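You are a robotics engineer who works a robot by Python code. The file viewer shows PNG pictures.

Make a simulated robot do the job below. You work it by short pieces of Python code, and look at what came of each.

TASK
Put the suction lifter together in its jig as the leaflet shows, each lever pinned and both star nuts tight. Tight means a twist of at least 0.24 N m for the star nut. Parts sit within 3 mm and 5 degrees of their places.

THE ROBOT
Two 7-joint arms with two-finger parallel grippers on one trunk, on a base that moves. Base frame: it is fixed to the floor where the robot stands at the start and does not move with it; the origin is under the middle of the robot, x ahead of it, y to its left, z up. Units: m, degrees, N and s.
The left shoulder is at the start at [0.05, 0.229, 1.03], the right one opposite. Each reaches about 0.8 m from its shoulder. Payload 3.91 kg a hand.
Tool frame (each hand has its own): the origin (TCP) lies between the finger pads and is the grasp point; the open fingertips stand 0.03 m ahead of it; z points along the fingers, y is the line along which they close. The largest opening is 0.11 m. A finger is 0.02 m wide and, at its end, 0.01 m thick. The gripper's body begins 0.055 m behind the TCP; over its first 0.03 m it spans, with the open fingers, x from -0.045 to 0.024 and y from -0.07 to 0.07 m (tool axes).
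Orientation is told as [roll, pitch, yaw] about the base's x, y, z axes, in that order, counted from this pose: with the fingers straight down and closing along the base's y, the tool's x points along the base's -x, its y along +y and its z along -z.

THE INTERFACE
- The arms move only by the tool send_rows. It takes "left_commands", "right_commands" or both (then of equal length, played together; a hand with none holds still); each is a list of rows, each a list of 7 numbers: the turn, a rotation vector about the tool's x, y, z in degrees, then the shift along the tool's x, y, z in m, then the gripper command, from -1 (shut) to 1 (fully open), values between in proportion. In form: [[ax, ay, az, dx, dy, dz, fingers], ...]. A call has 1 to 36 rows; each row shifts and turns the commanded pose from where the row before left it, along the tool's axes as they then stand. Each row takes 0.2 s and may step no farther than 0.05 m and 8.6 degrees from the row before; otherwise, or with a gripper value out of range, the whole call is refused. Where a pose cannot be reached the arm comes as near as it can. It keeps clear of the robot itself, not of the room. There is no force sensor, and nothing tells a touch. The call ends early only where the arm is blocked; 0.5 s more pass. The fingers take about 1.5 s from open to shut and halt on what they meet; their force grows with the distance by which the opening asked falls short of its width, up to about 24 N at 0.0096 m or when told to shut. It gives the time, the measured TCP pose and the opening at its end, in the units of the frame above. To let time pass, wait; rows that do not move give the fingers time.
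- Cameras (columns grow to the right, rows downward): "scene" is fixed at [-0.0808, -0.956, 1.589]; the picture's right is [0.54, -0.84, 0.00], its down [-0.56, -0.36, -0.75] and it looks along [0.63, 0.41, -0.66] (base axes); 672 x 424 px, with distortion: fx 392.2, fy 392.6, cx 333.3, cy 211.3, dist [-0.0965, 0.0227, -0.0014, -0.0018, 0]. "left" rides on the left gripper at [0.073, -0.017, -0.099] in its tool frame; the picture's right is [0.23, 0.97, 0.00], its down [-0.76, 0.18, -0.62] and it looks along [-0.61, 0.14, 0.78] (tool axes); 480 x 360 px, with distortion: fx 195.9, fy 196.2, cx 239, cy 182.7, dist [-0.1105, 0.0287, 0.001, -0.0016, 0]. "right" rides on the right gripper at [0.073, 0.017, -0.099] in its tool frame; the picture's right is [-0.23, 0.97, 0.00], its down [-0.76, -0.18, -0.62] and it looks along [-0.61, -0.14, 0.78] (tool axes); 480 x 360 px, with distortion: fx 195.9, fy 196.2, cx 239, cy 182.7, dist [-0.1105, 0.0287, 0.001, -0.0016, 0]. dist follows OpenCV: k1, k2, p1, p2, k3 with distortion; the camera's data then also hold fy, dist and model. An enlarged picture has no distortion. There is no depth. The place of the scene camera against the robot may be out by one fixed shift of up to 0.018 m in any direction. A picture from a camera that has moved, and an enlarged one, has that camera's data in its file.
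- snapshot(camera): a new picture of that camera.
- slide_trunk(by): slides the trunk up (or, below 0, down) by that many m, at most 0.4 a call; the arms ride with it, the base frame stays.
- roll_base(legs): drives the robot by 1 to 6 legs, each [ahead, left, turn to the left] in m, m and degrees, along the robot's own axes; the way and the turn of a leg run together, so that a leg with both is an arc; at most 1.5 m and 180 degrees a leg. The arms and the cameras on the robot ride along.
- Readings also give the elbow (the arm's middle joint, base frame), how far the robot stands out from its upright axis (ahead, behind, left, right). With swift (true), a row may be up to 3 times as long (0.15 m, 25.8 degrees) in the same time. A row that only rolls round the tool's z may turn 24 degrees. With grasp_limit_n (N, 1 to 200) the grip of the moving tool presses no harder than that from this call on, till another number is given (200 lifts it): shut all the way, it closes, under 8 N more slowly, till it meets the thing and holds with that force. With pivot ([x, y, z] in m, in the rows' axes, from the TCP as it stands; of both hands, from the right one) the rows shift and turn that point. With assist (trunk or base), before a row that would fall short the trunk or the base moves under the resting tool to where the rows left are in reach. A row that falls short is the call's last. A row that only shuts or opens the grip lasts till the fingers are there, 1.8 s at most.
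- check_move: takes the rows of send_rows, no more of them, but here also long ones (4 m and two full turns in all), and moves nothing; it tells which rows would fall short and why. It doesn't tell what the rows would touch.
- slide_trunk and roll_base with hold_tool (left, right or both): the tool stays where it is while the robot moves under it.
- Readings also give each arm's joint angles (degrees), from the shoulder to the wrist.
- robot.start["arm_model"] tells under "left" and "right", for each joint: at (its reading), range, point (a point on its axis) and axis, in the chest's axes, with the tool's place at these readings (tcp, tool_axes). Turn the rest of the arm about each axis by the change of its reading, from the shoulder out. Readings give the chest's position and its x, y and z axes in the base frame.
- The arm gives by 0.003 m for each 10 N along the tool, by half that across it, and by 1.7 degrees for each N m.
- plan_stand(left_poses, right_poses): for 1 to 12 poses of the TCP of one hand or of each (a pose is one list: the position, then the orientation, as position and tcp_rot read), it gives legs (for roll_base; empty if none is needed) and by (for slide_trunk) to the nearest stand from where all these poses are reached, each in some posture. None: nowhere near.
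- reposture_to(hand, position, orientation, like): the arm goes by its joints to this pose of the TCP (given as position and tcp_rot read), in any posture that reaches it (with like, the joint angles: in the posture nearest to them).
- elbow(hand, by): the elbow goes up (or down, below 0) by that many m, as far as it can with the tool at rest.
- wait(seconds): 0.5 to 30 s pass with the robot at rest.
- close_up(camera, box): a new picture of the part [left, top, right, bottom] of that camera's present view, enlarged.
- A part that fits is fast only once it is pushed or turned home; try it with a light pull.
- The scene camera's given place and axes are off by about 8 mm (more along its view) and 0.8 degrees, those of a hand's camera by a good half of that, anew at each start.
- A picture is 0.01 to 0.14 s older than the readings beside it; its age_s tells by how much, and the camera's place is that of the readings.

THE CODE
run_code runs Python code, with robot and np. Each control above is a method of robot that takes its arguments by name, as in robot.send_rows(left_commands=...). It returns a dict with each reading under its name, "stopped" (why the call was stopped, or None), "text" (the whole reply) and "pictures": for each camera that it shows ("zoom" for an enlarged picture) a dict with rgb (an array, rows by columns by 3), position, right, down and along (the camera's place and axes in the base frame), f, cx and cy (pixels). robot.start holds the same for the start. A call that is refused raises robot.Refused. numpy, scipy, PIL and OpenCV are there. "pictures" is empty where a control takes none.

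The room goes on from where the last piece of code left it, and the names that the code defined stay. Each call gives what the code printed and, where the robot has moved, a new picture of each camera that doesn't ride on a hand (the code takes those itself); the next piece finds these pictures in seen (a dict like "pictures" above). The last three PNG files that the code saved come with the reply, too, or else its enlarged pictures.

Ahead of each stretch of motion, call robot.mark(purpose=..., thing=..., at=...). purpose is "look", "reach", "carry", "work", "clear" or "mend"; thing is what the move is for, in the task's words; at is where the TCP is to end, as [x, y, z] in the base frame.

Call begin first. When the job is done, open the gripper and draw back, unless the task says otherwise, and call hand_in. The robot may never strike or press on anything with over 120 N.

Request:
begin()

```text
The code runs in /workdir/runs/start0.
t: 0.0
left_position: [0.3522, -0.005, 1.0837]
left_tcp_rot: [0.0, -0.2, 0.0]
left_finger_gap: 0.11
left_joint angles: [109.2, 9.8, -66.0, 91.9, -68.2, 115.2, -88.9]
left_elbow: [0.3398, 0.263, 1.1395]
right_position: [0.3218, -0.3573, 1.0727]
right_tcp_rot: [0.0, -0.1, 0.0]
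right_finger_gap: 0.11
right_joint angles: [-0.4, 117.4, 29.0, 110.7, -53.3, 103.5, -147.5]
right_elbow: [0.069, -0.4987, 1.1812]
trunk travel left (down, up): [-0.25, 0.253]
robot x, y, heading: [-0.0005, 0.0027, 0.1]
stands out: [0.409, 0.295, 0.326, 0.573]
chest position: [0.0007, -0.0012, 1.0304]
chest axes: [[1.0, 0.0, 0.0], [0.0, 1.0, 0.0], [0.0, 0.0, 1.0]]
at 0 s; pictures: scene
```

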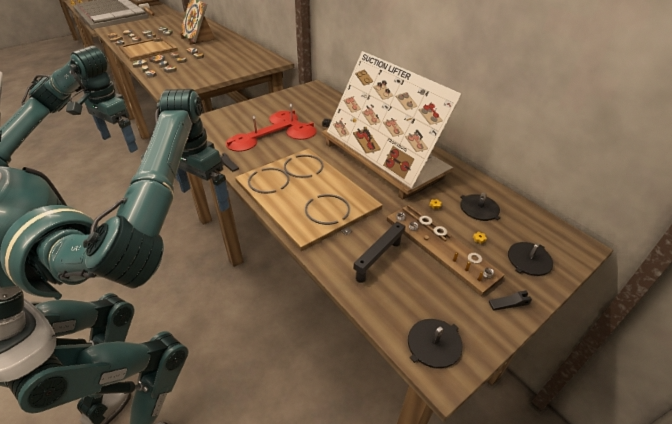

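```python
import numpy as np, cv2
from PIL import Image
print(robot.start.keys())
print({k:v for k,v in robot.start.items() if k not in('pictures','text')})
r=robot.close_up(camera='scene',box=[320,45,470,195])
z=r['pictures']['zoom'];print({k:v for k,v in z.items() if k!='rgb'},z['rgb'].shape)
Image.fromarray(z['rgb']).save('a.png')
r=robot.close_up(camera='scene',box=[380,180,560,320])
Image.fromarray(r['pictures']['zoom']['rgb']).save('b.png')
r=robot.close_up(camera='scene',box=[215,85,395,255])
Image.fromarray(r['pictures']['zoom']['rgb']).save('c.png')
```

```text
dict_keys(['stopped', 'text', 't', 'left_position', 'left_tcp_rot', 'left_finger_gap', 'left_joint angles', 'left_elbow', 'right_position', 'right_tcp_rot', 'right_finger_gap', 'right_joint angles', 'right_elbow', 'trunk travel left (down, up)', 'robot x, y, heading', 'stands out', 'chest position', 'chest axes', 'pictures', 'arm_model'])
{'stopped': None, 't': 0.0, 'left_position': [0.3522, -0.005, 1.0837], 'left_tcp_rot': [0.0, -0.2, 0.0], 'left_finger_gap': 0.11, 'left_joint angles': [109.2, 9.8, -66.0, 91.9, -68.2, 115.2, -88.9], 'left_elbow': [0.3398, 0.263, 1.1395], 'right_position': [0.3218, -0.3573, 1.0727], 'right_tcp_rot': [0.0, -0.1, 0.0], 'right_finger_gap': 0.11, 'right_joint angles': [-0.4, 117.4, 29.0, 110.7, -53.3, 103.5, -147.5], 'right_elbow': [0.069, -0.4987, 1.1812], 'trunk travel left (down, up)': [-0.25, 0.253], 'robot x, y, heading': [-0.0005, 0.0027, 0.1], 'stands out': [0.409, 0.295, 0.326, 0.573], 'chest position': [0.0007, -0.0012, 1.0304], 'chest axes': [[1.0, 0.0, 0.0], [0.0, 1.0, 0.0], [0.0, 0.0, 1.0]], 'arm_model': {'left': {'at': [109.17, 9.76, -65.96, 91.87, -68.23, 115.16, -88.93], 'range': [[-66.0, 170.0], [-23.0, 147.0], [-147.0, 147.0], [2.0, 144.0], [-164.0, 164.0],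 [-115.0, 115.0], [-172.0, 172.0]], 'point': [[0.05, 0.1646, 0.0], [0.05, 0.229, 0.0], [0.1366, 0.2448, 0.0301], [0.3388, 0.2635, 0.109], [0.3557, 0.1794, 0.1566], [0.3521, -0.0052, 0.2432], [0.3522, -0.0052, 0.1882]], 'axis': [[0.0, -1.0, 0.0], [-0.3283, 0.0, 0.9446], [-0.9309, -0.1694, -0.3236], [0.3651, -0.4014, -0.84], [0.0179, 0.9051, -0.4248], [0.9998, -0.0189, 0.002], [-0.002, -0.0004, 1.0]], 'slides': [False, False, False, False, False, False, False], 'tcp': [0.3525, -0.0051, 0.0532], 'tool_axes': [[-1.0, 0.0001, -0.002], [0.0001, 1.0, 0.0004], [0.002, 0.0004, -1.0]]}, 'right': {'at': [-0.43, 117.45, 29.01, 110.7, -53.33, 103.53, -147.46], 'range': [[-66.0, 170.0], [-23.0, 147.0], [-147.0, 147.0], [2.0, 144.0], [-164.0, 164.0], [-115.0, 115.0], [-172.0, 172.0]], 'point': [[0.05, -0.1646, 0.0], [0.05, -0.229, 0.0], [0.0503, -0.3115, 0.0429], [0.0686, -0.4996, 0.1514], [0.1536, -0.4645, 0.1854], [0.3209, -0.3578, 0.233], [0.3209, -0.3579, 0.178]], 'axis': [[0.0, -1.0, 0.0], [-1.0, 0.0, 0.0075], [0.0035, -0.8874, 0.4609], [-0.4791, 0.4031, 0.7797], [0.8199, 0.5227, 0.2335], [-0.5375, 0.8433, -0.0004], [-0.0002, -0.0005, -1.0]], 'slides': [False, False, False, False, False, False, False], 'tcp': [0.3208, -0.3579, 0.043], 'tool_axes': [[-1.0, 0.0005, 0.0002], [0.0005, 1.0, -0.0005], [-0.0002, -0.0005, -1.0]]}}}
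{'position': array([-0.0808, -0.956 ,  1.589 ]), 'right': array([ 0.5438, -0.8392,  0.    ]), 'down': array([-0.5565, -0.3606, -0.7486]), 'along': array([ 0.6282,  0.407 , -0.6631]), 'f': 1071.9, 'cx': 161.6, 'cy': 466.8, 'age_s': 0.101} (422, 672, 3)
at 0 s; pictures: a.png, b.png, c.png
```

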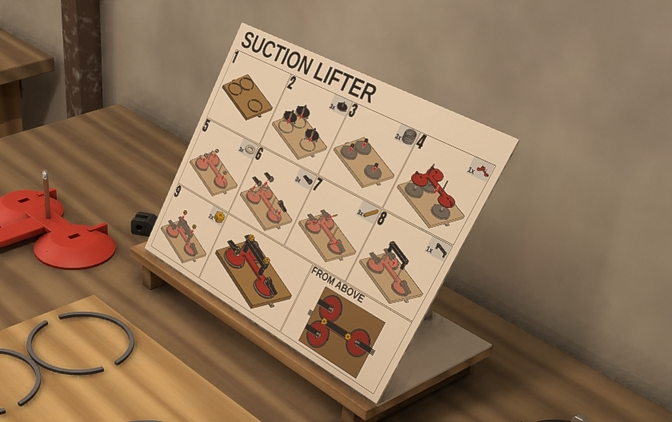

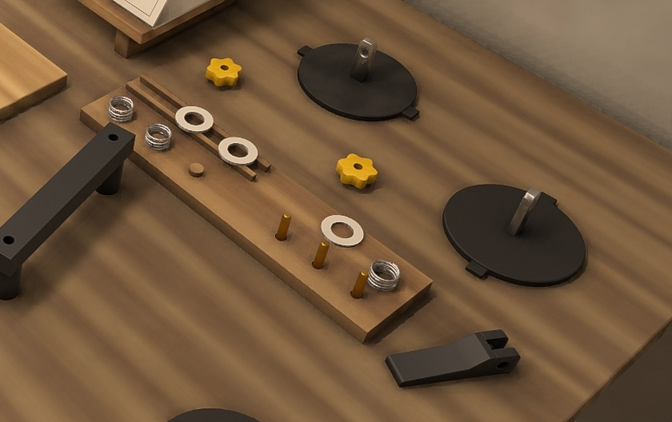

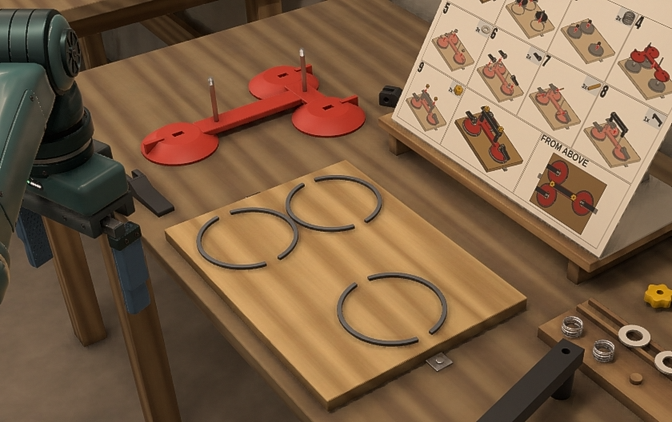

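```python
def cu(cam,box,name=None):
    r=robot.close_up(camera=cam,box=[int(round(b)) for b in box]); z=r['pictures']['zoom']
    if name: Image.fromarray(z['rgb']).save(name)
    return z
# rectified leaflet from sharp zooms
S0=robot.start['pictures']['scene']
print({k:v for k,v in S0.items() if k!='rgb'})
cu('scene',[345,55,420,125],'a.png')
cu('scene',[385,75,460,145],'b.png')
cu('scene',[325,115,425,190],'c.png')
```

```text
{'position': array([-0.0808, -0.956 ,  1.589 ]), 'right': array([ 0.5438, -0.8392,  0.    ]), 'down': array([-0.5565, -0.3606, -0.7486]), 'along': array([ 0.6282,  0.407 , -0.6631]), 'f': 392.2, 'cx': 333.3, 'cy': 211.3, 'fy': 392.6, 'dist': array([-0.0965,  0.0227, -0.0014, -0.0018,  0.    ]), 'model': 'radial', 'age_s': 0.101}
at 0 s; pictures: a.png, b.png, c.png
```

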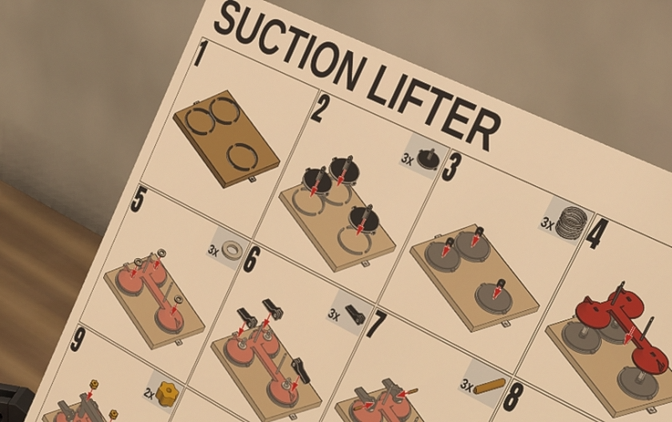

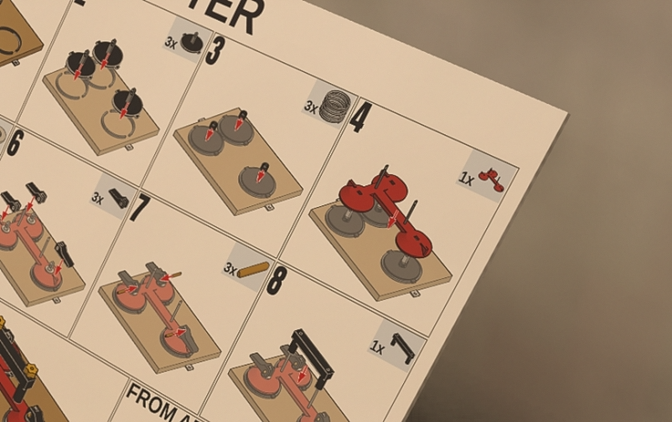

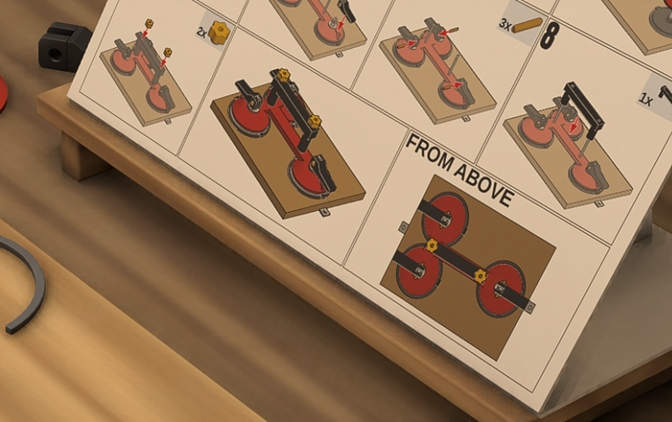

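```python
def ray(p,u,v):
    if 'dist' in p and p.get('dist') is not None and np.any(p['dist']):
        K=np.array([[p['f'],0,p['cx']],[0,p.get('fy',p['f']),p['cy']],[0,0,1]])
        x,y=cv2.undistortPointsIter(np.array([[[u,v]]],float),K,np.array(p['dist']),None,None,(3,50,1e-9))[0,0]
    else:
        x,y=(u-p['cx'])/p['f'],(v-p['cy'])/p.get('fy',p['f'])
    d=p['right']*x+p['down']*y+p['along']; return d/np.linalg.norm(d)
def onz(p,u,v,z):
    d=ray(p,u,v); return p['position']+d*(z-p['position'][2])/d[2]
def proj(p,P):
    P=np.asarray(P,float); q=P-p['position']
    x=q@p['right']; y=q@p['down']; w=q@p['along']; x=x/w;y=y/w
    if 'dist' in p and p.get('dist') is not None:
        k1,k2,p1,p2,k3=p['dist']; r2=x*x+y*y; c=1+k1*r2+k2*r2*r2+k3*r2**3
        x,y=x*c+2*p1*x*y+p2*(r2+2*x*x), y*c+p1*(r2+2*y*y)+2*p2*x*y
    return np.stack([p['f']*x+p['cx'],p.get('fy',p['f'])*y+p['cy']],-1)
def tri(obs):
    A=np.zeros((3,3));b=np.zeros(3)
    for p,u,v in obs:
        d=ray(p,u,v);M=np.eye(3)-np.outer(d,d);A+=M;b+=M@p['position']
    X=np.linalg.solve(A,b)
    return X,[np.linalg.norm(np.cross(X-p['position'],ray(p,u,v))) for p,u,v in obs]
zl=cu('scene',[320,45,470,195])
cor=[(242,23),(518,139),(376,403),(146,248)]
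dirs=[ray(zl,*c) for c in cor]
tiles=[cu('scene',[x,y,x+100,y+63]) for x in (320,380) for y in (45,90,135)]
W,H=1600,1130
def toimg(p,d): return proj(p,p['position']+d)
out=np.zeros((H,W,3));wt=np.zeros((H,W,1))
for t in tiles:
    src=np.float32([toimg(t,d) for d in dirs]);M=cv2.getPerspectiveTransform(src,np.float32([(0,0),(W,0),(W,H),(0,H)]))
    im=cv2.warpPerspective(t['rgb'].astype(np.float32),M,(W,H),flags=cv2.INTER_CUBIC)
    m=np.zeros(t['rgb'].shape[:2],np.float32);m[3:-3,3:-3]=1
    m=cv2.warpPerspective(m,M,(W,H))[...,None]
    out+=im*m;wt+=m
out=np.clip(out/np.maximum(wt,1e-3),0,255).astype(np.uint8)
Image.fromarray(out).save('a.png')
Image.fromarray(out[760:,380:]).resize((1830,555),Image.BICUBIC).save('b.png')
```

```text
at 0 s; pictures: a.png, b.png
```

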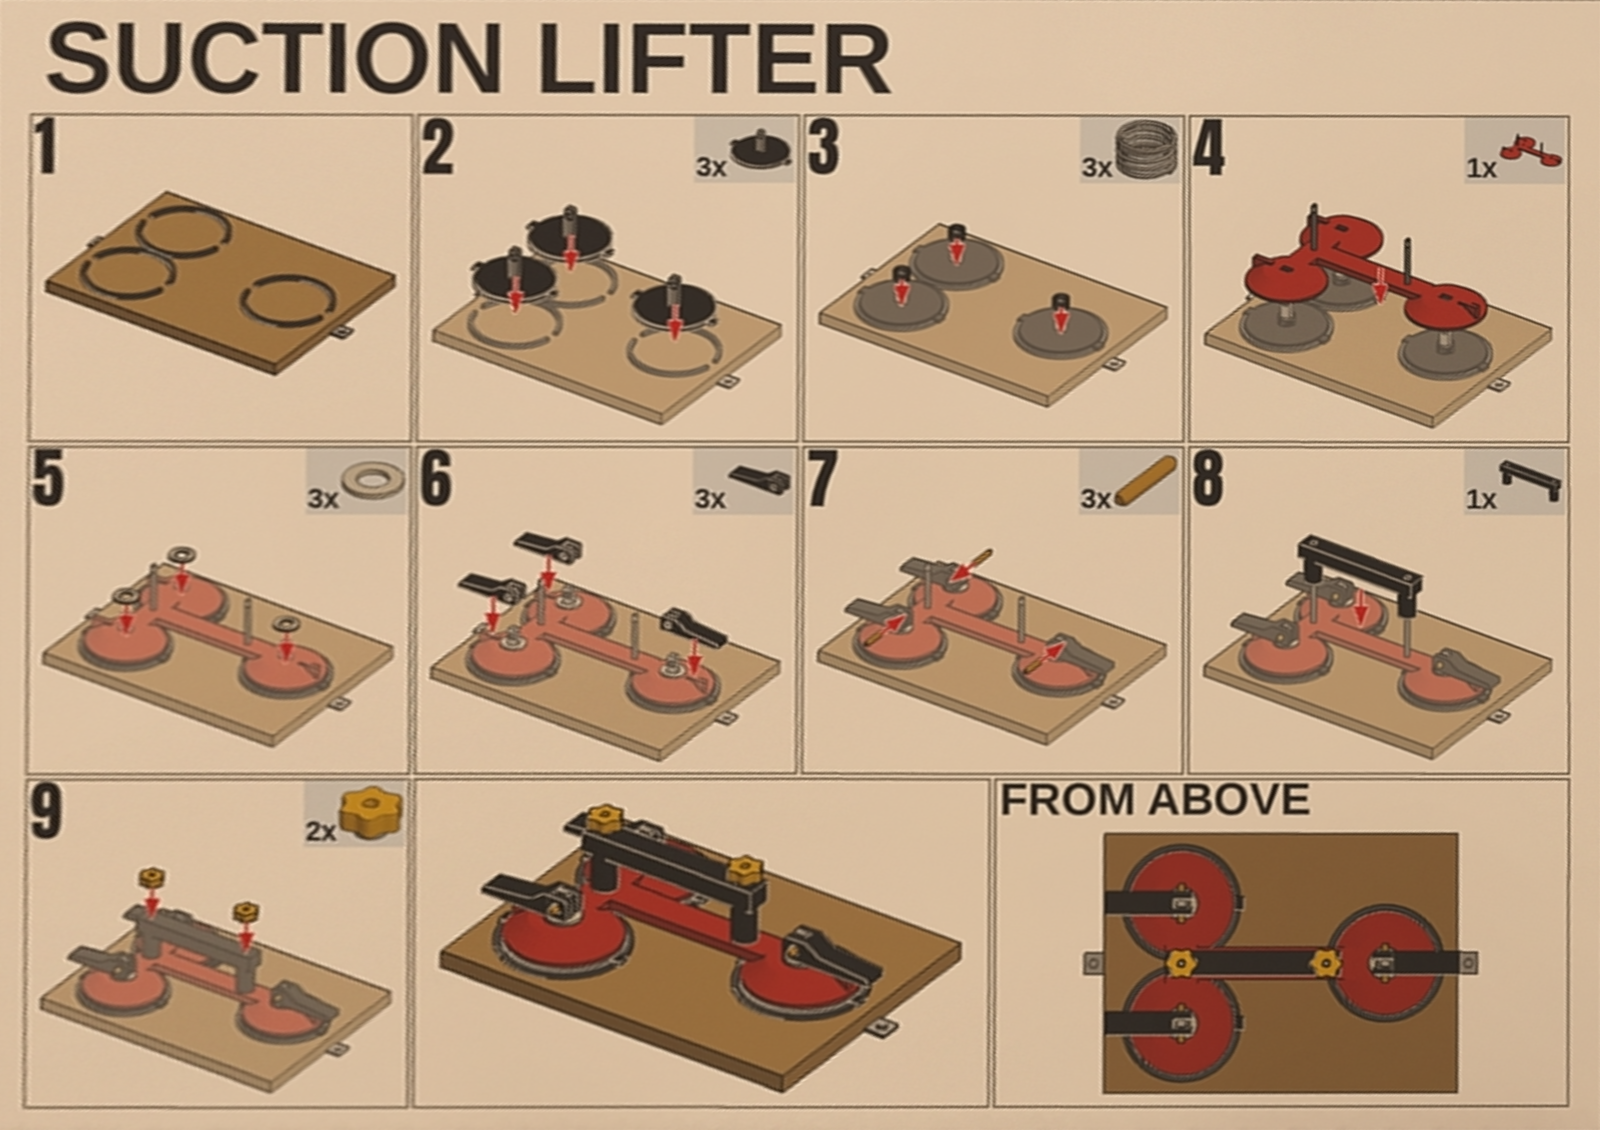

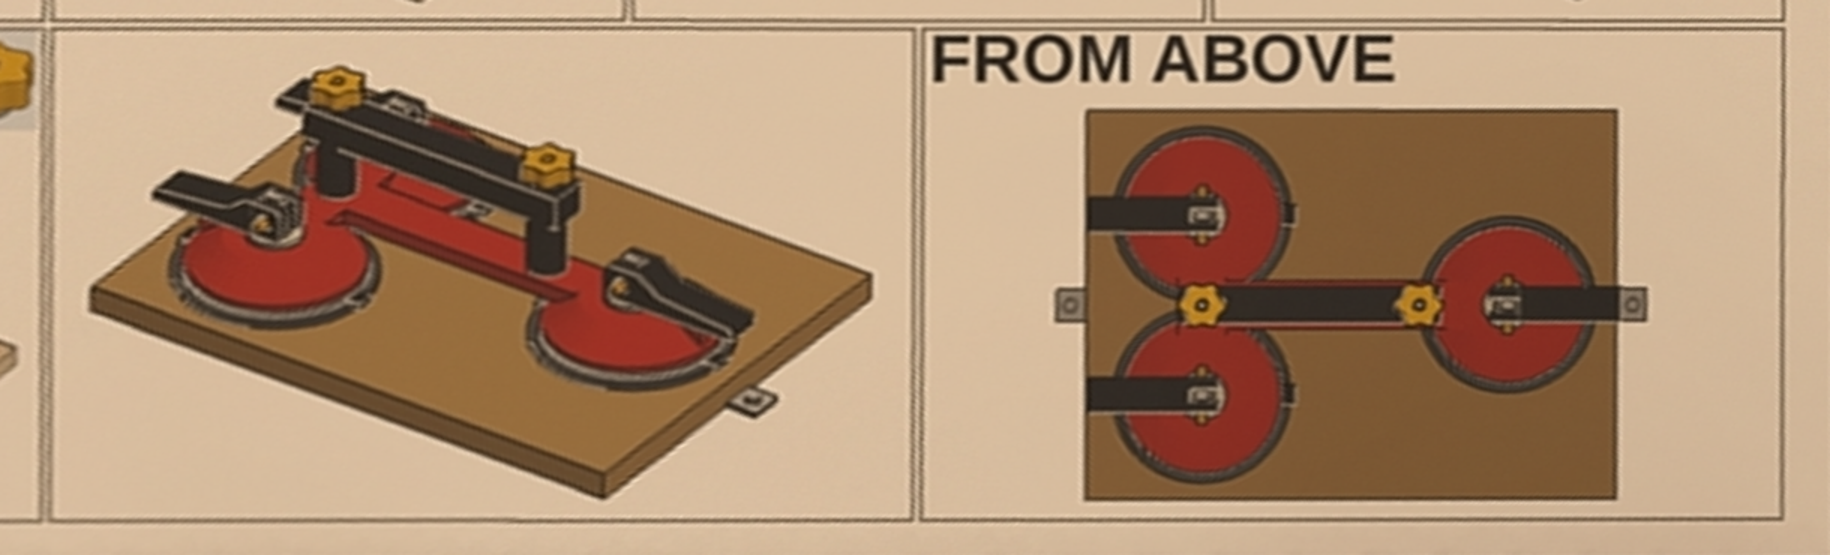

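```python
def snap(cam,name=None,scale=2):
    p=robot.snapshot(camera=cam)['pictures'][cam]
    if name: Image.fromarray(p['rgb']).resize((p['rgb'].shape[1]*scale,p['rgb'].shape[0]*scale),Image.BICUBIC).save(name)
    return p
L0=snap('left','a.png');R0=snap('right','b.png');S0=snap('scene','c.png')
for p in (L0,R0): print({k:v for k,v in p.items() if k!='rgb'})
```

```text
{'position': array([ 0.2798, -0.0223,  1.1812]), 'right': array([-2.272e-01,  9.739e-01,  1.000e-04]), 'down': array([0.7598, 0.1773, 0.6255]), 'along': array([ 0.6092,  0.1421, -0.7802]), 'f': 195.9, 'cx': 239.0, 'cy': 182.7, 'fy': 196.2, 'dist': array([-0.1105,  0.0287,  0.001 , -0.0016,  0.    ]), 'model': 'radial', 'age_s': 0.103}
{'position': array([ 0.2465, -0.3409,  1.1708]), 'right': array([ 2.264e-01,  9.740e-01, -9.000e-04]), 'down': array([ 0.7612, -0.1763,  0.6241]), 'along': array([ 0.6077, -0.1419, -0.7814]), 'f': 195.9, 'cx': 239.0, 'cy': 182.7, 'fy': 196.2, 'dist': array([-0.1105,  0.0287,  0.001 , -0.0016,  0.    ]), 'model': 'radial', 'age_s': 0.114}
at 0 s; pictures: a.png, b.png, c.png
```

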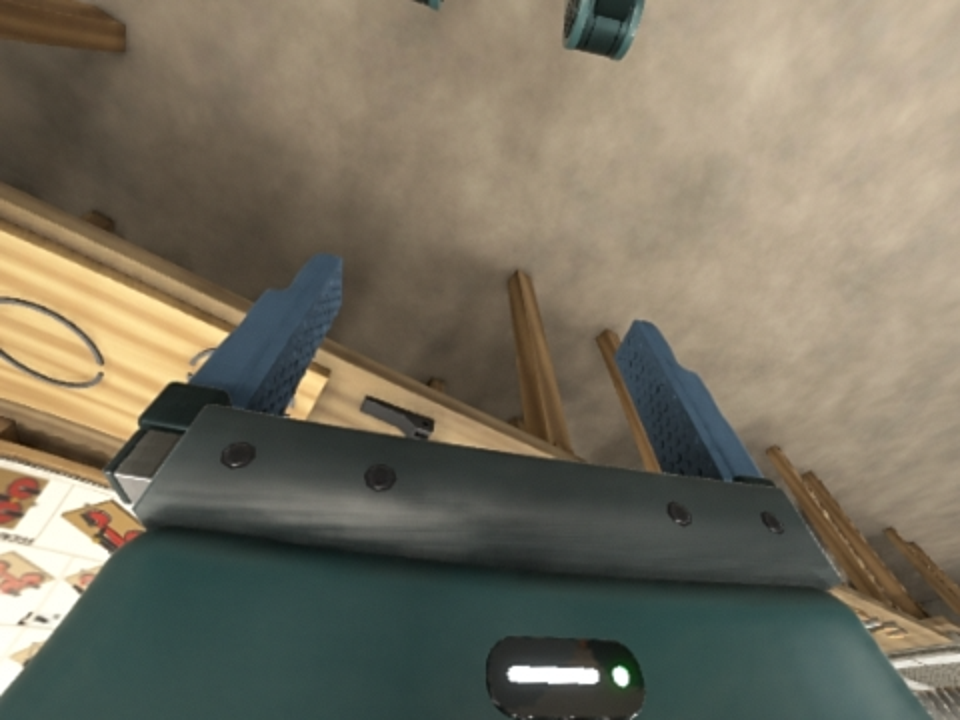

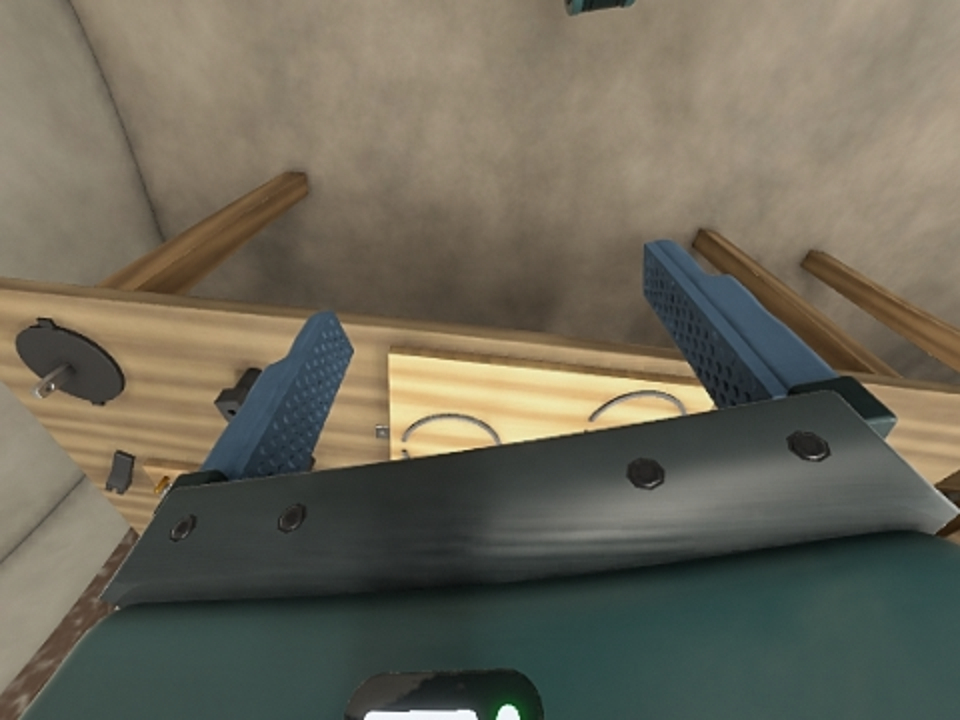

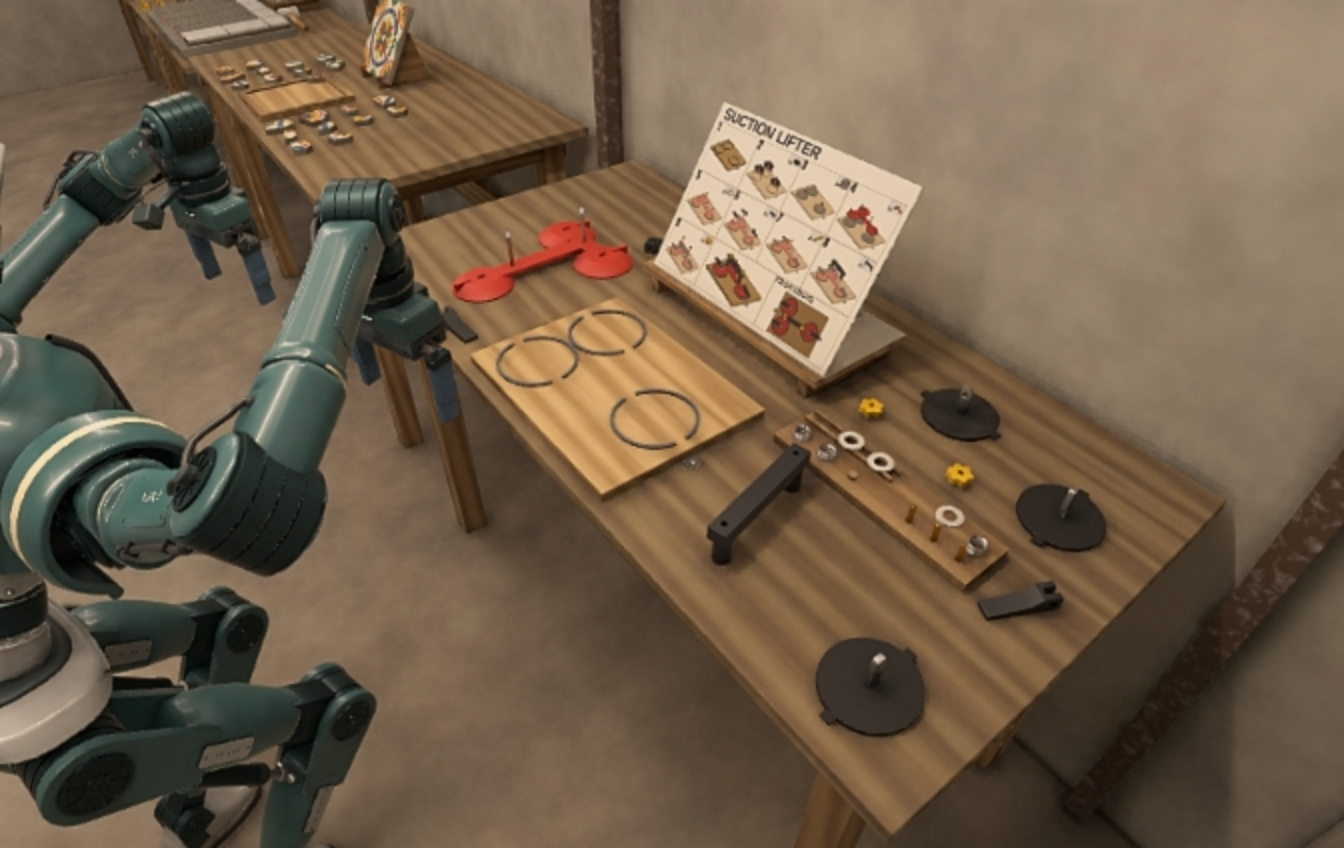

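```python
zr=cu('right',[170,150,270,240],'a.png')
zs=cu('scene',[280,185,392,255],'b.png')
zr2=cu('right',[0,145,80,215],'c.png')
print(tri([(S0,603/2,492/2),(R0,389/2,353/2)]))
print(tri([(S0,694/2,462/2),(R0,382/2,432/2)]))
print(tri([(S0,879/2,659/2),(R0,41/2,388/2)]))
```

```text
(array([ 0.47508897, -0.49440989,  0.82874804]), [np.float64(0.0012559531078686994), np.float64(0.0012559531078686925)])
(array([ 0.60483615, -0.55829151,  0.81490237]), [np.float64(0.001123310865388185), np.float64(0.0011233108653880312)])
(array([ 0.40616986, -0.9033083 ,  0.86553995]), [np.float64(0.004491497896443383), np.float64(0.0044914978964432015)])
at 0 s; pictures: a.png, b.png, c.png
```

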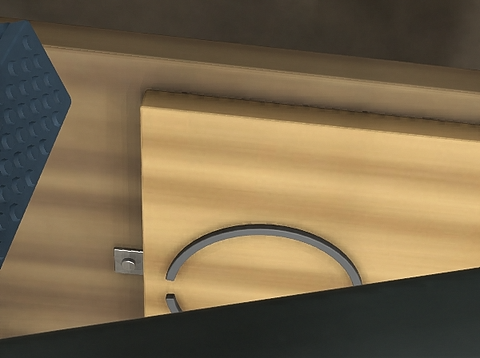

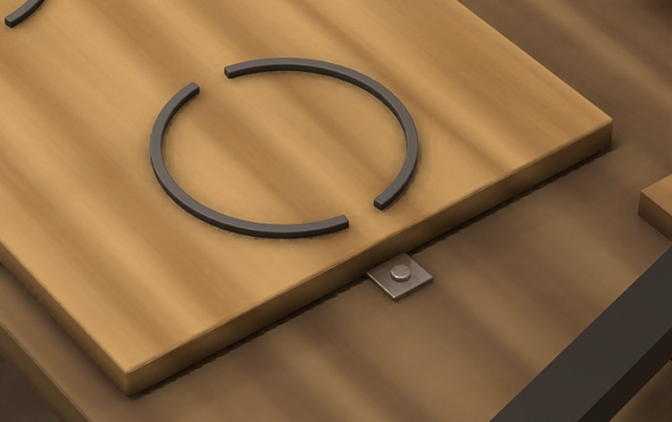

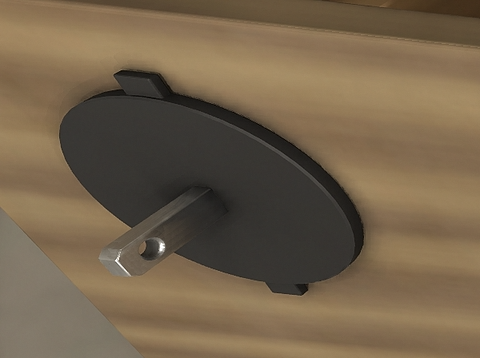

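```python
T0=[cu('scene',[x,y,x+112,y+70]) for x in range(190,600,90) for y in range(70,380,55)]
def ortho(pics,z,x0,x1,y0,y1,res,grid=0.05,name=None):
    # image: up = +x, left = +y
    xs=np.arange(x1,x0,-res);ys=np.arange(y1,y0,-res)
    X,Y=np.meshgrid(xs,ys,indexing='ij');P=np.stack([X,Y,np.full_like(X,z)],-1)
    out=np.zeros(X.shape+(3,));wt=np.zeros(X.shape+(1,))
    for p in pics:
        uv=proj(p,P).astype(np.float32);h,w=p['rgb'].shape[:2]
        m=((uv[...,0]>1)&(uv[...,0]<w-2)&(uv[...,1]>1)&(uv[...,1]<h-2)&(((P-p['position'])@p['along'])>0))[...,None]
        out+=cv2.remap(p['rgb'],uv[...,0],uv[...,1],cv2.INTER_CUBIC)*m;wt+=m
    im=(out/np.maximum(wt,1)).astype(np.uint8).copy()
    if grid:
        ov=im.copy()
        for x in np.arange(np.ceil(x0/grid)*grid,x1,grid):
            r=int(round((x1-x)/res));cv2.line(ov,(0,r),(im.shape[1],r),(0,255,255),1);cv2.putText(im,'%.3f'%x,(2,r-2),0,0.4,(255,255,255),1);cv2.putText(ov,'%.3f'%x,(2,r-2),0,0.4,(255,255,255),1)
        for y in np.arange(np.ceil(y0/grid)*grid,y1,grid):
            c=int(round((y1-y)/res));cv2.line(ov,(c,0),(c,im.shape[0]),(0,255,255),1);cv2.putText(im,'%.3f'%y,(c+2,12),0,0.4,(255,255,255),1);cv2.putText(ov,'%.3f'%y,(c+2,12),0,0.4,(255,255,255),1)
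        im=cv2.addWeighted(im,0.75,ov,0.25,0)
    if name: Image.fromarray(im).save(name)
    return im
ortho(T0,0.818,0.28,1.1,-1.08,0.32,0.0008,0.1,'a.png');
```

```text
at 0 s; pictures: a.png
```

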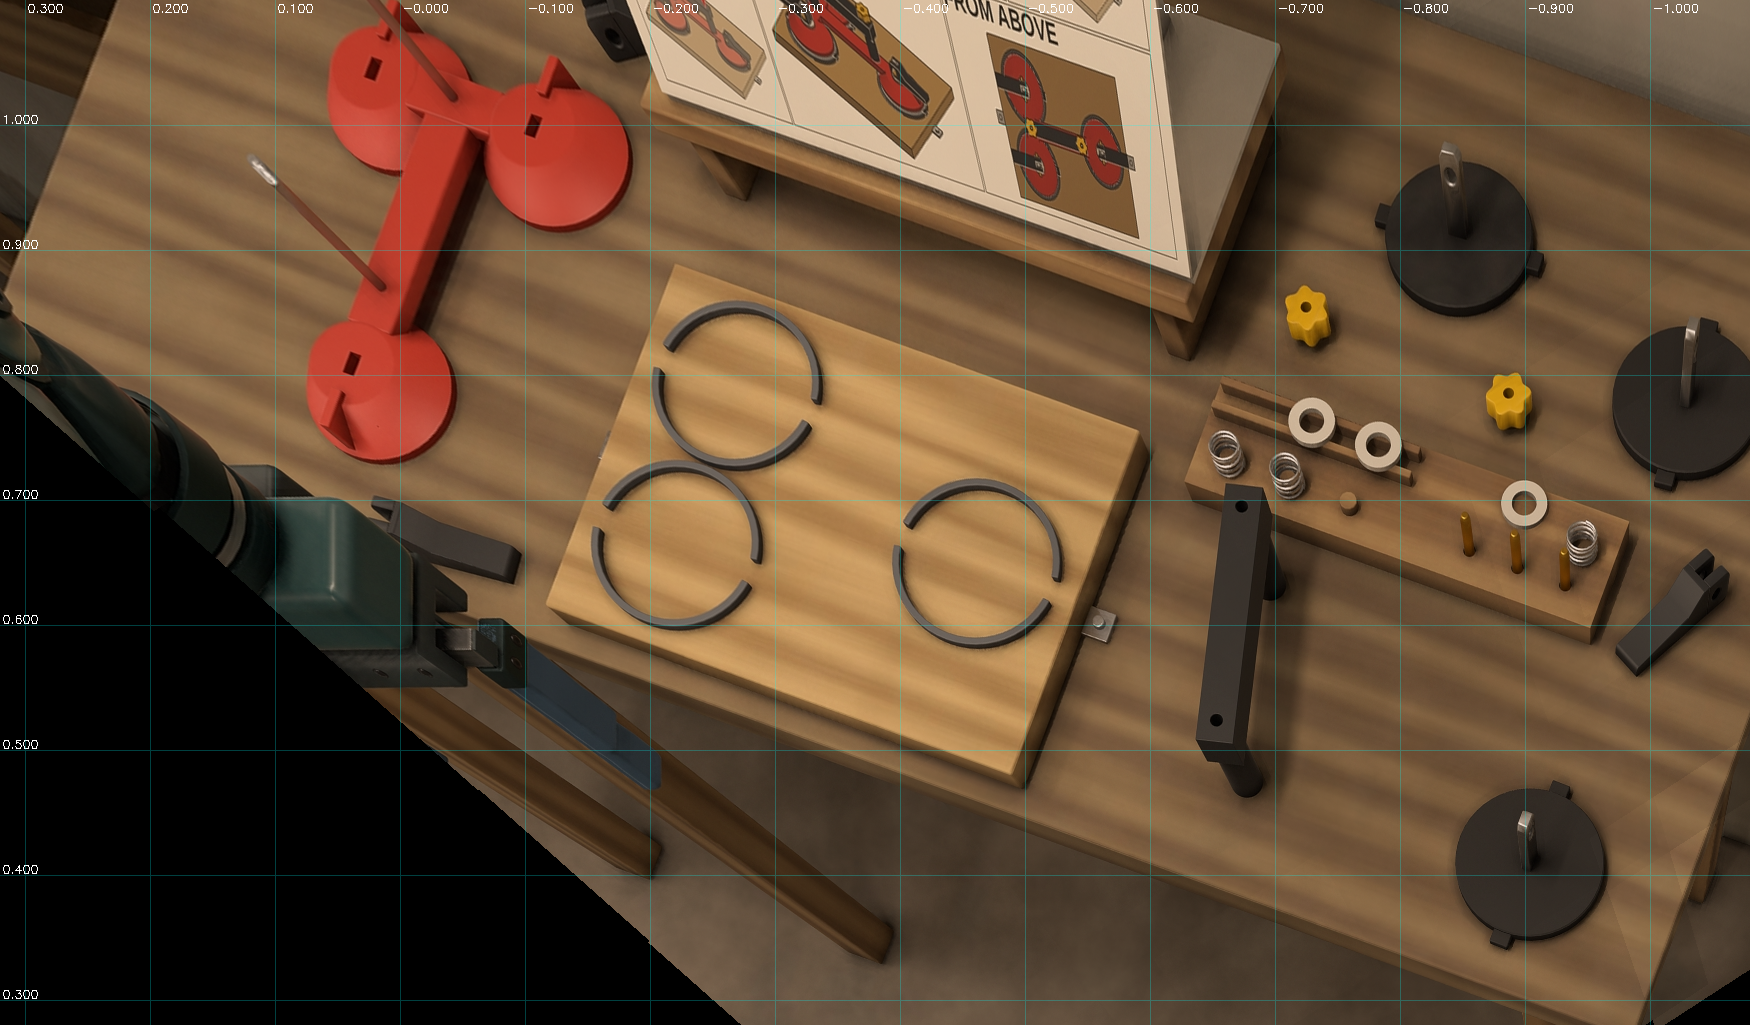

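```python
def cuc(cam,P,half,name=None,base=None,up=2):
    p=base if base is not None else (S0 if cam=='scene' else snap(cam))
    u,v=proj(p,P);h,w=p['rgb'].shape[:2]
    b=[max(0,u-half),max(0,v-half*h/w),min(w,u+half),min(h,v+half*h/w)]
    z=cu(cam,b)
    if name: Image.fromarray(z['rgb']).resize((z['rgb'].shape[1]*up,z['rgb'].shape[0]*up),Image.BICUBIC).save(name)
    return z
za=cuc('scene',[0.73,-0.73,0.83],42,'a.png')
zb=cuc('scene',[0.64,-0.95,0.83],45,'b.png')
zc=cuc('scene',[0.92,-0.05,0.84],56,'c.png')
```

```text
at 0 s; pictures: a.png, b.png, c.png
```

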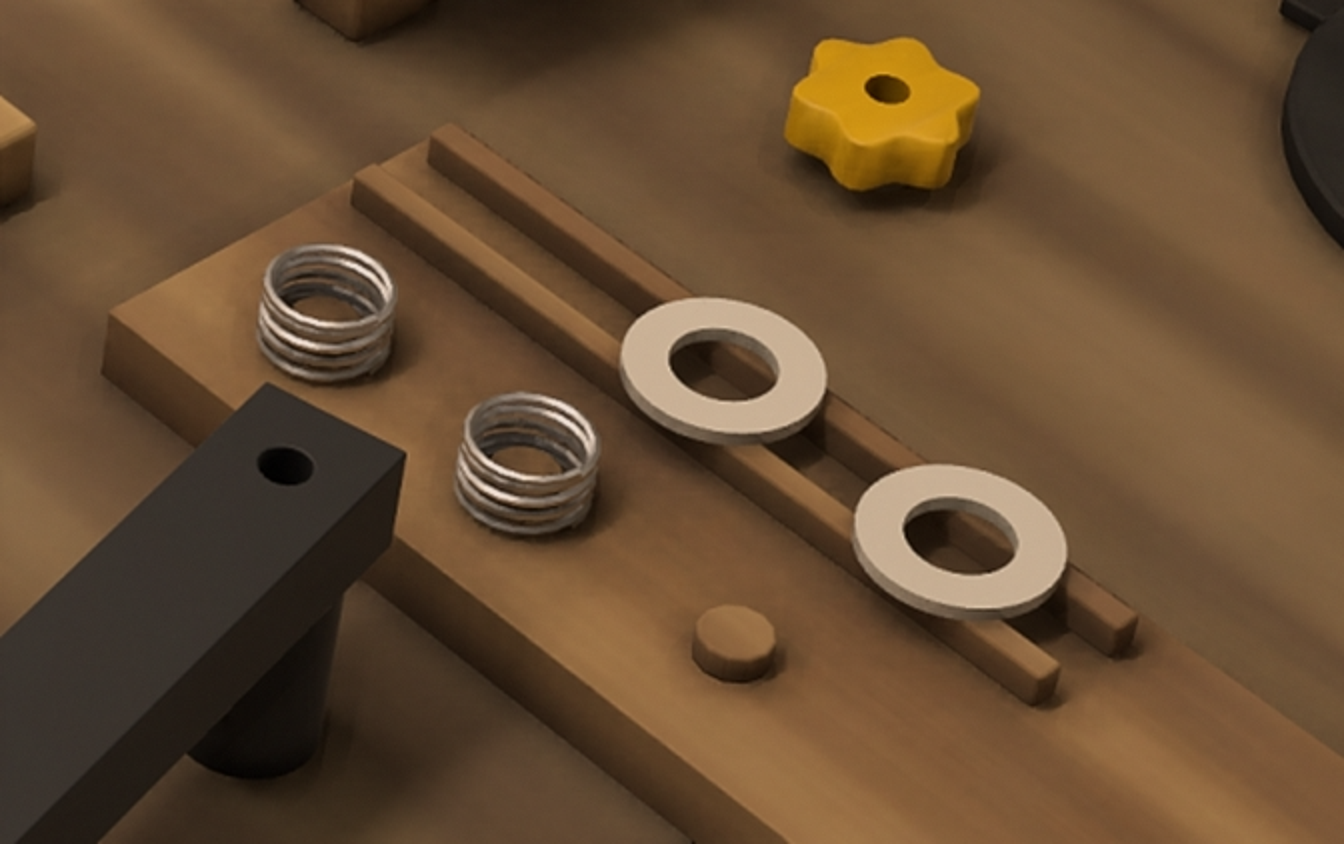

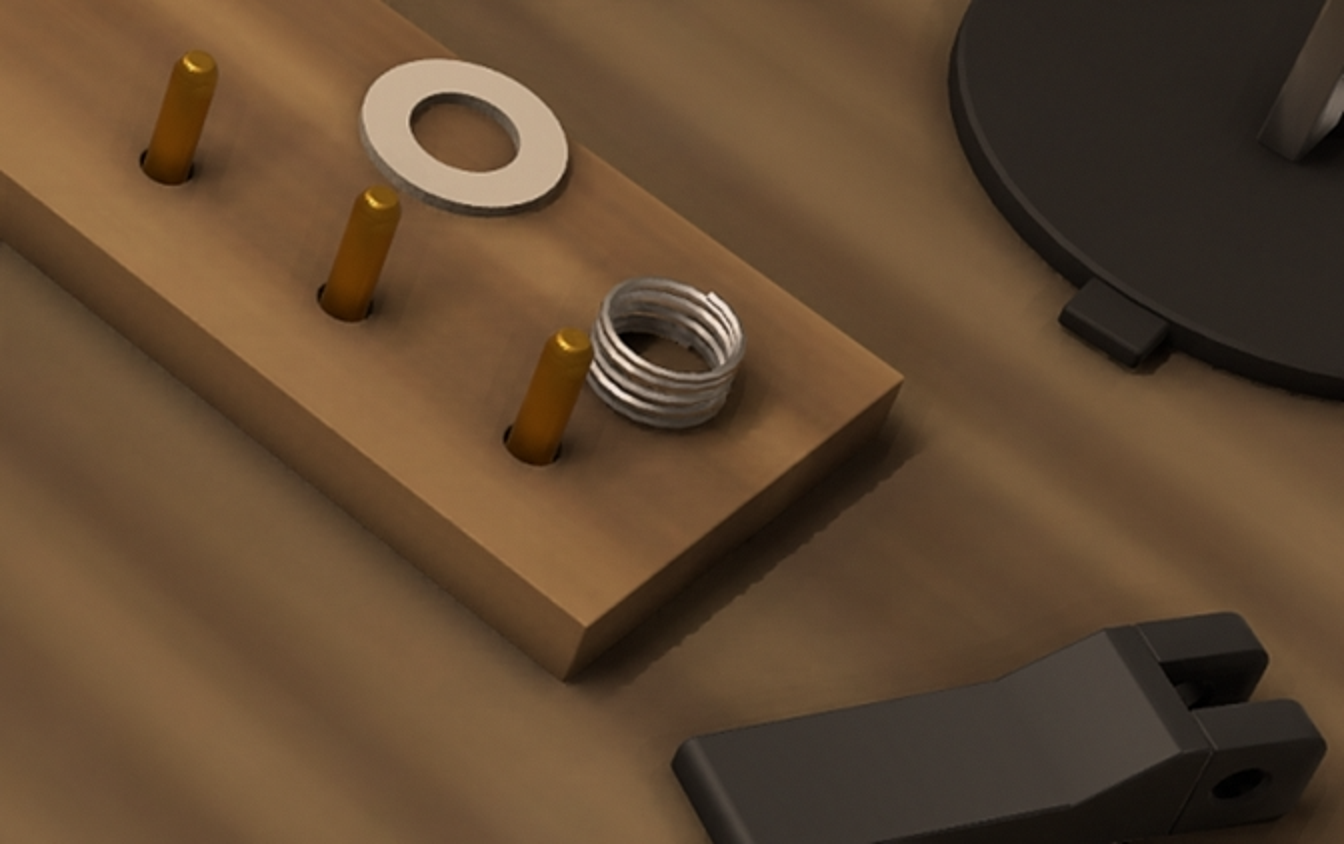

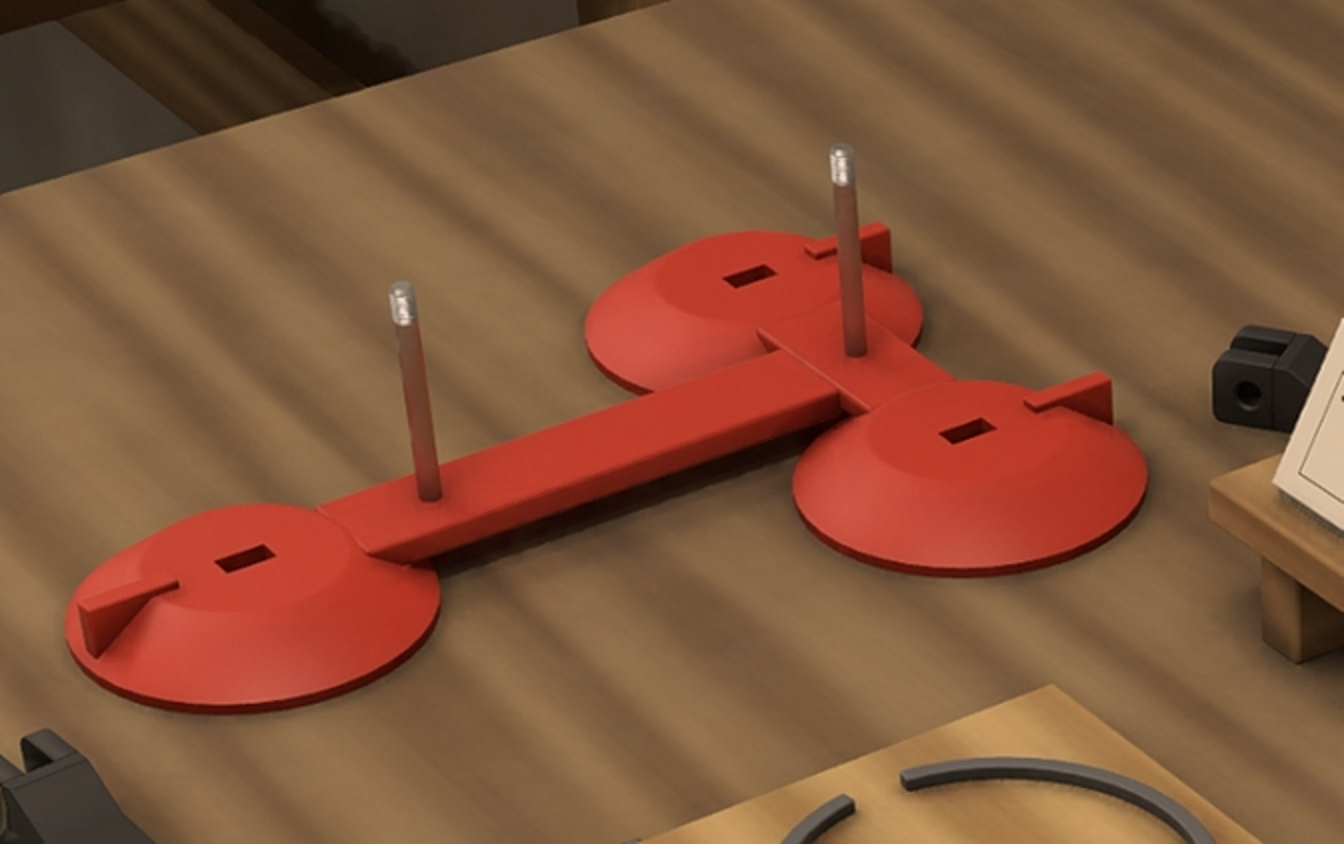

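```python
pA=[0.41,-0.905,0.87];pB=[0.78,-1.03,0.87];pC=[0.91,-0.845,0.87]
for name,poses in dict(A=[pA+[0,0,-20]],B=[pB+[0,0,-20]],C=[pC+[0,0,-20]],jig=[[0.64,-0.46,0.9,0,0,-20],[0.79,-0.28,0.9,0,0,-20],[0.66,-0.23,0.9,0,0,-20]],
   all=[pA+[0,0,-20],pB+[0,0,-20],pC+[0,0,-20],[0.64,-0.46,0.9,0,0,-20],[0.79,-0.28,0.9,0,0,-20],[0.66,-0.23,0.9,0,0,-20]]).items():
    try:
        r=robot.plan_stand(right_poses=poses);print(name,r['text'])
    except Exception as e: print(name,e)
r=robot.plan_stand(left_poses=[[1.07,-0.17,0.85,0,0,-20]]);print(r)
z=cu('scene',[0,200,330,424],'a.png')
```

```text
A legs: [[0.075, -0.3, 0.0]]
by: 0.0
B legs: [[0.225, -0.525, 0.0], [0.0, 0.0, 15.0]]
by: 0.0
C legs: [[0.225, -0.6, 0.0], [0.0, 0.0, 60.0]]
by: -0.1
jig legs: [[0.3, 0.0, 0.0]]
by: 0.0
all legs: [[0.225, -0.525, 0.0], [0.0, 0.0, 60.0]]
by: 0.0
{'stopped': None, 'text': 'legs: [[0.375, -0.15, 0.0], [0.0, 0.0, -60.0]]\nby: -0.1', 'legs': [[0.375, -0.15, 0.0], [0.0, 0.0, -60.0]], 'by': -0.1, 'pictures': {}}
at 0 s; pictures: scene, a.png
```

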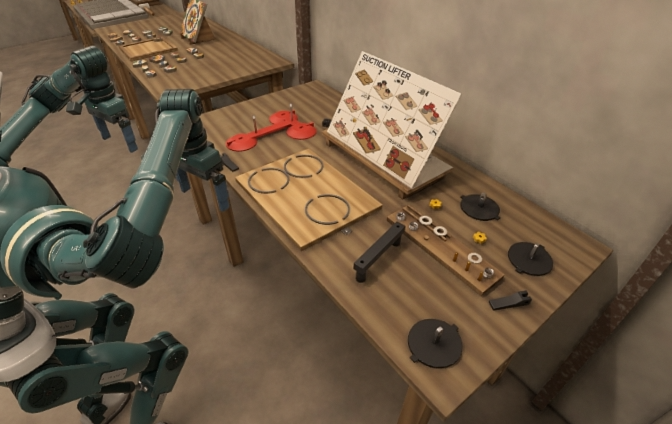

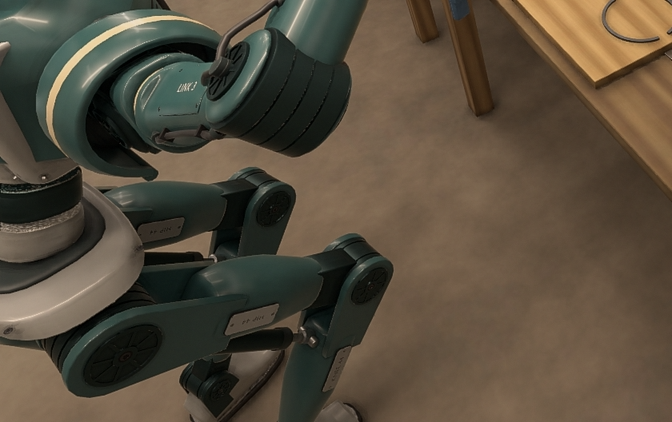

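```python
from scipy.spatial.transform import Rotation as Ro
from scipy.optimize import least_squares
def ony(p,u,v,y):
    d=ray(p,u,v); return p['position']+d*(y-p['position'][1])/d[1]
print('knee R',ony(z,372,285,-0.2),ony(z,372,285,-0.17),'knee L',ony(z,273,208,0.06),ony(z,273,208,0.08))
print('knee top',ony(z,350,236,-0.11),ony(z,393,270,-0.17))
print('hip',ony(z,118,355,-0.2),'pelvis',ony(z,143,250,-0.1))
print('table legs',onz(S0,237,264,0),onz(S0,205,222,0), onz(R0,150,90,0),onz(L0,260,136,0))
for pt in [(447,417),(612,251),(316,80),(202,115)]: 
    P=onz(S0,*pt,0.815);print(P, P[0]*0.938-P[1]*0.347,P[0]*0.347+P[1]*0.938)
AM=robot.start['arm_model']
def fk(h,q,elb=False):
    m=AM[h];R=np.eye(3);t=np.zeros(3);E=None
    for i in range(7):
        a=np.array(m['axis'][i]);a=a/np.linalg.norm(a);p=np.array(m['point'][i])
        if i==3:E=R@p+t
        Ri=Ro.from_rotvec(a*np.radians(q[i]-m['at'][i])).as_matrix()
        t=R@(p-Ri@p)+t;R=R@Ri
    P=R@np.array(m['tcp'])+t;Rt=R@np.array(m['tool_axes']).T
    return (P,Rt,E) if elb else (P,Rt)
R00=np.diag([-1.,1,-1])
def rpy2R(r): return Ro.from_euler('xyz',r,degrees=True).as_matrix()@R00
def R2rpy(R): return Ro.from_matrix(R@R00.T).as_euler('xyz',degrees=True)
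print(fk('right',robot.start['right_joint angles'],True))
zz=cu('right',[40,70,200,170],'b.png')
zz=cu('scene',[330,320,560,424],'c.png')
```

```text
knee R [ 0.1524039  -0.2         0.40667698] [ 0.16165802 -0.17        0.3597594 ] knee L [0.14536512 0.06       0.44612014] [0.14981719 0.08       0.42362251]
knee top [ 0.18796096 -0.11        0.44056349] [ 0.2075504  -0.17        0.34440732]
hip [-0.14217661 -0.2         0.7093226 ] pelvis [-0.04897425 -0.1         0.72858751]
table legs [7.89228509e-01 2.19779066e-01 2.22044605e-16] [0.92624513 0.61005298 0.        ] [ 0.37874549 -0.89642442  0.        ] [0.79041932 0.23786539 0.        ]
[ 0.27290912 -0.98668394  0.815     ] 0.598368079465365 -0.830810076116578
[ 0.93543496 -1.22766395  0.815     ] 1.3034373812374005 -0.8269528528798294
[1.41282413 0.11135724 0.815     ] 1.286588069653145 0.5947030636484993
[0.86365964 0.31208511 0.815     ] 0.7018192092586123 0.5924257291206619
(array([ 0.3208048 , -0.35782597,  0.04298751]), array([[-1.00000006e+00, -2.33989789e-04,  3.36582116e-04],
       [-2.33725432e-04,  9.99999636e-01,  1.08278204e-03],
       [-3.36585377e-04,  1.08280343e-03, -9.99999502e-01]]), array([ 0.06852075, -0.49973354,  0.1511708 ]))
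at 0 s; pictures: b.png, c.png
```

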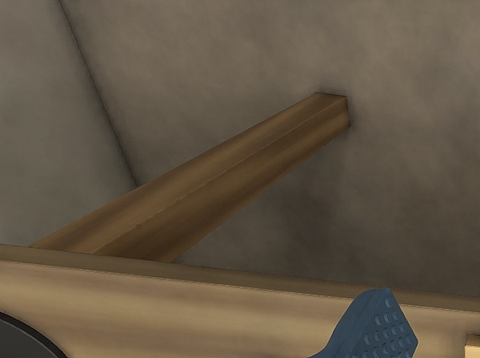

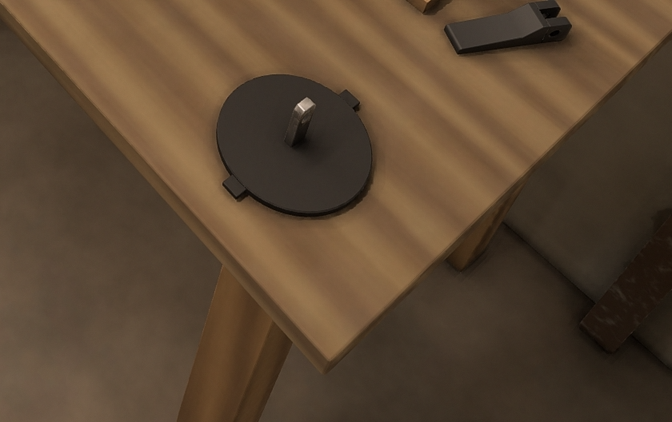

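```python
import time
def big(z,name,up=2): Image.fromarray(z['rgb']).resize((z['rgb'].shape[1]*up,z['rgb'].shape[0]*up),Image.BICUBIC).save(name)
f1=cu('right',[110,145,190,205]);f2=cu('right',[305,110,385,170]);f3=cu('scene',[165,150,255,220])
Rr=rpy2R(robot.start['right_tcp_rot']);Pr=np.array(robot.start['right_position'])
def mark_pts(z,pts,up=2,col=(255,0,0)):
    im=cv2.resize(z['rgb'],None,fx=up,fy=up,interpolation=cv2.INTER_CUBIC)
    for P in pts:
        u,v=(proj(z,P)+0.5)*up-0.5;cv2.circle(im,(int(round(u)),int(round(v))),2,col,-1)
    return im
tips=[Pr+Rr@np.array([x,s*y,0.03]) for x in(-0.01,0.01) for y in (0.055,0.065) for s in(-1,1)]
for z,n in((f1,'a.png'),(f2,'b.png'),(f3,'c.png')): Image.fromarray(mark_pts(z,tips)).save(n)
print({k:v for k,v in f1.items() if k!='rgb'})
```

```text
{'position': array([ 0.2465, -0.3409,  1.1708]), 'right': array([ 2.264e-01,  9.740e-01, -9.000e-04]), 'down': array([ 0.7612, -0.1763,  0.6241]), 'along': array([ 0.6077, -0.1419, -0.7814]), 'f': 1092.9, 'cx': 754.9, 'cy': 224.9, 'age_s': 0.114}
at 0 s; pictures: a.png, b.png, c.png
```

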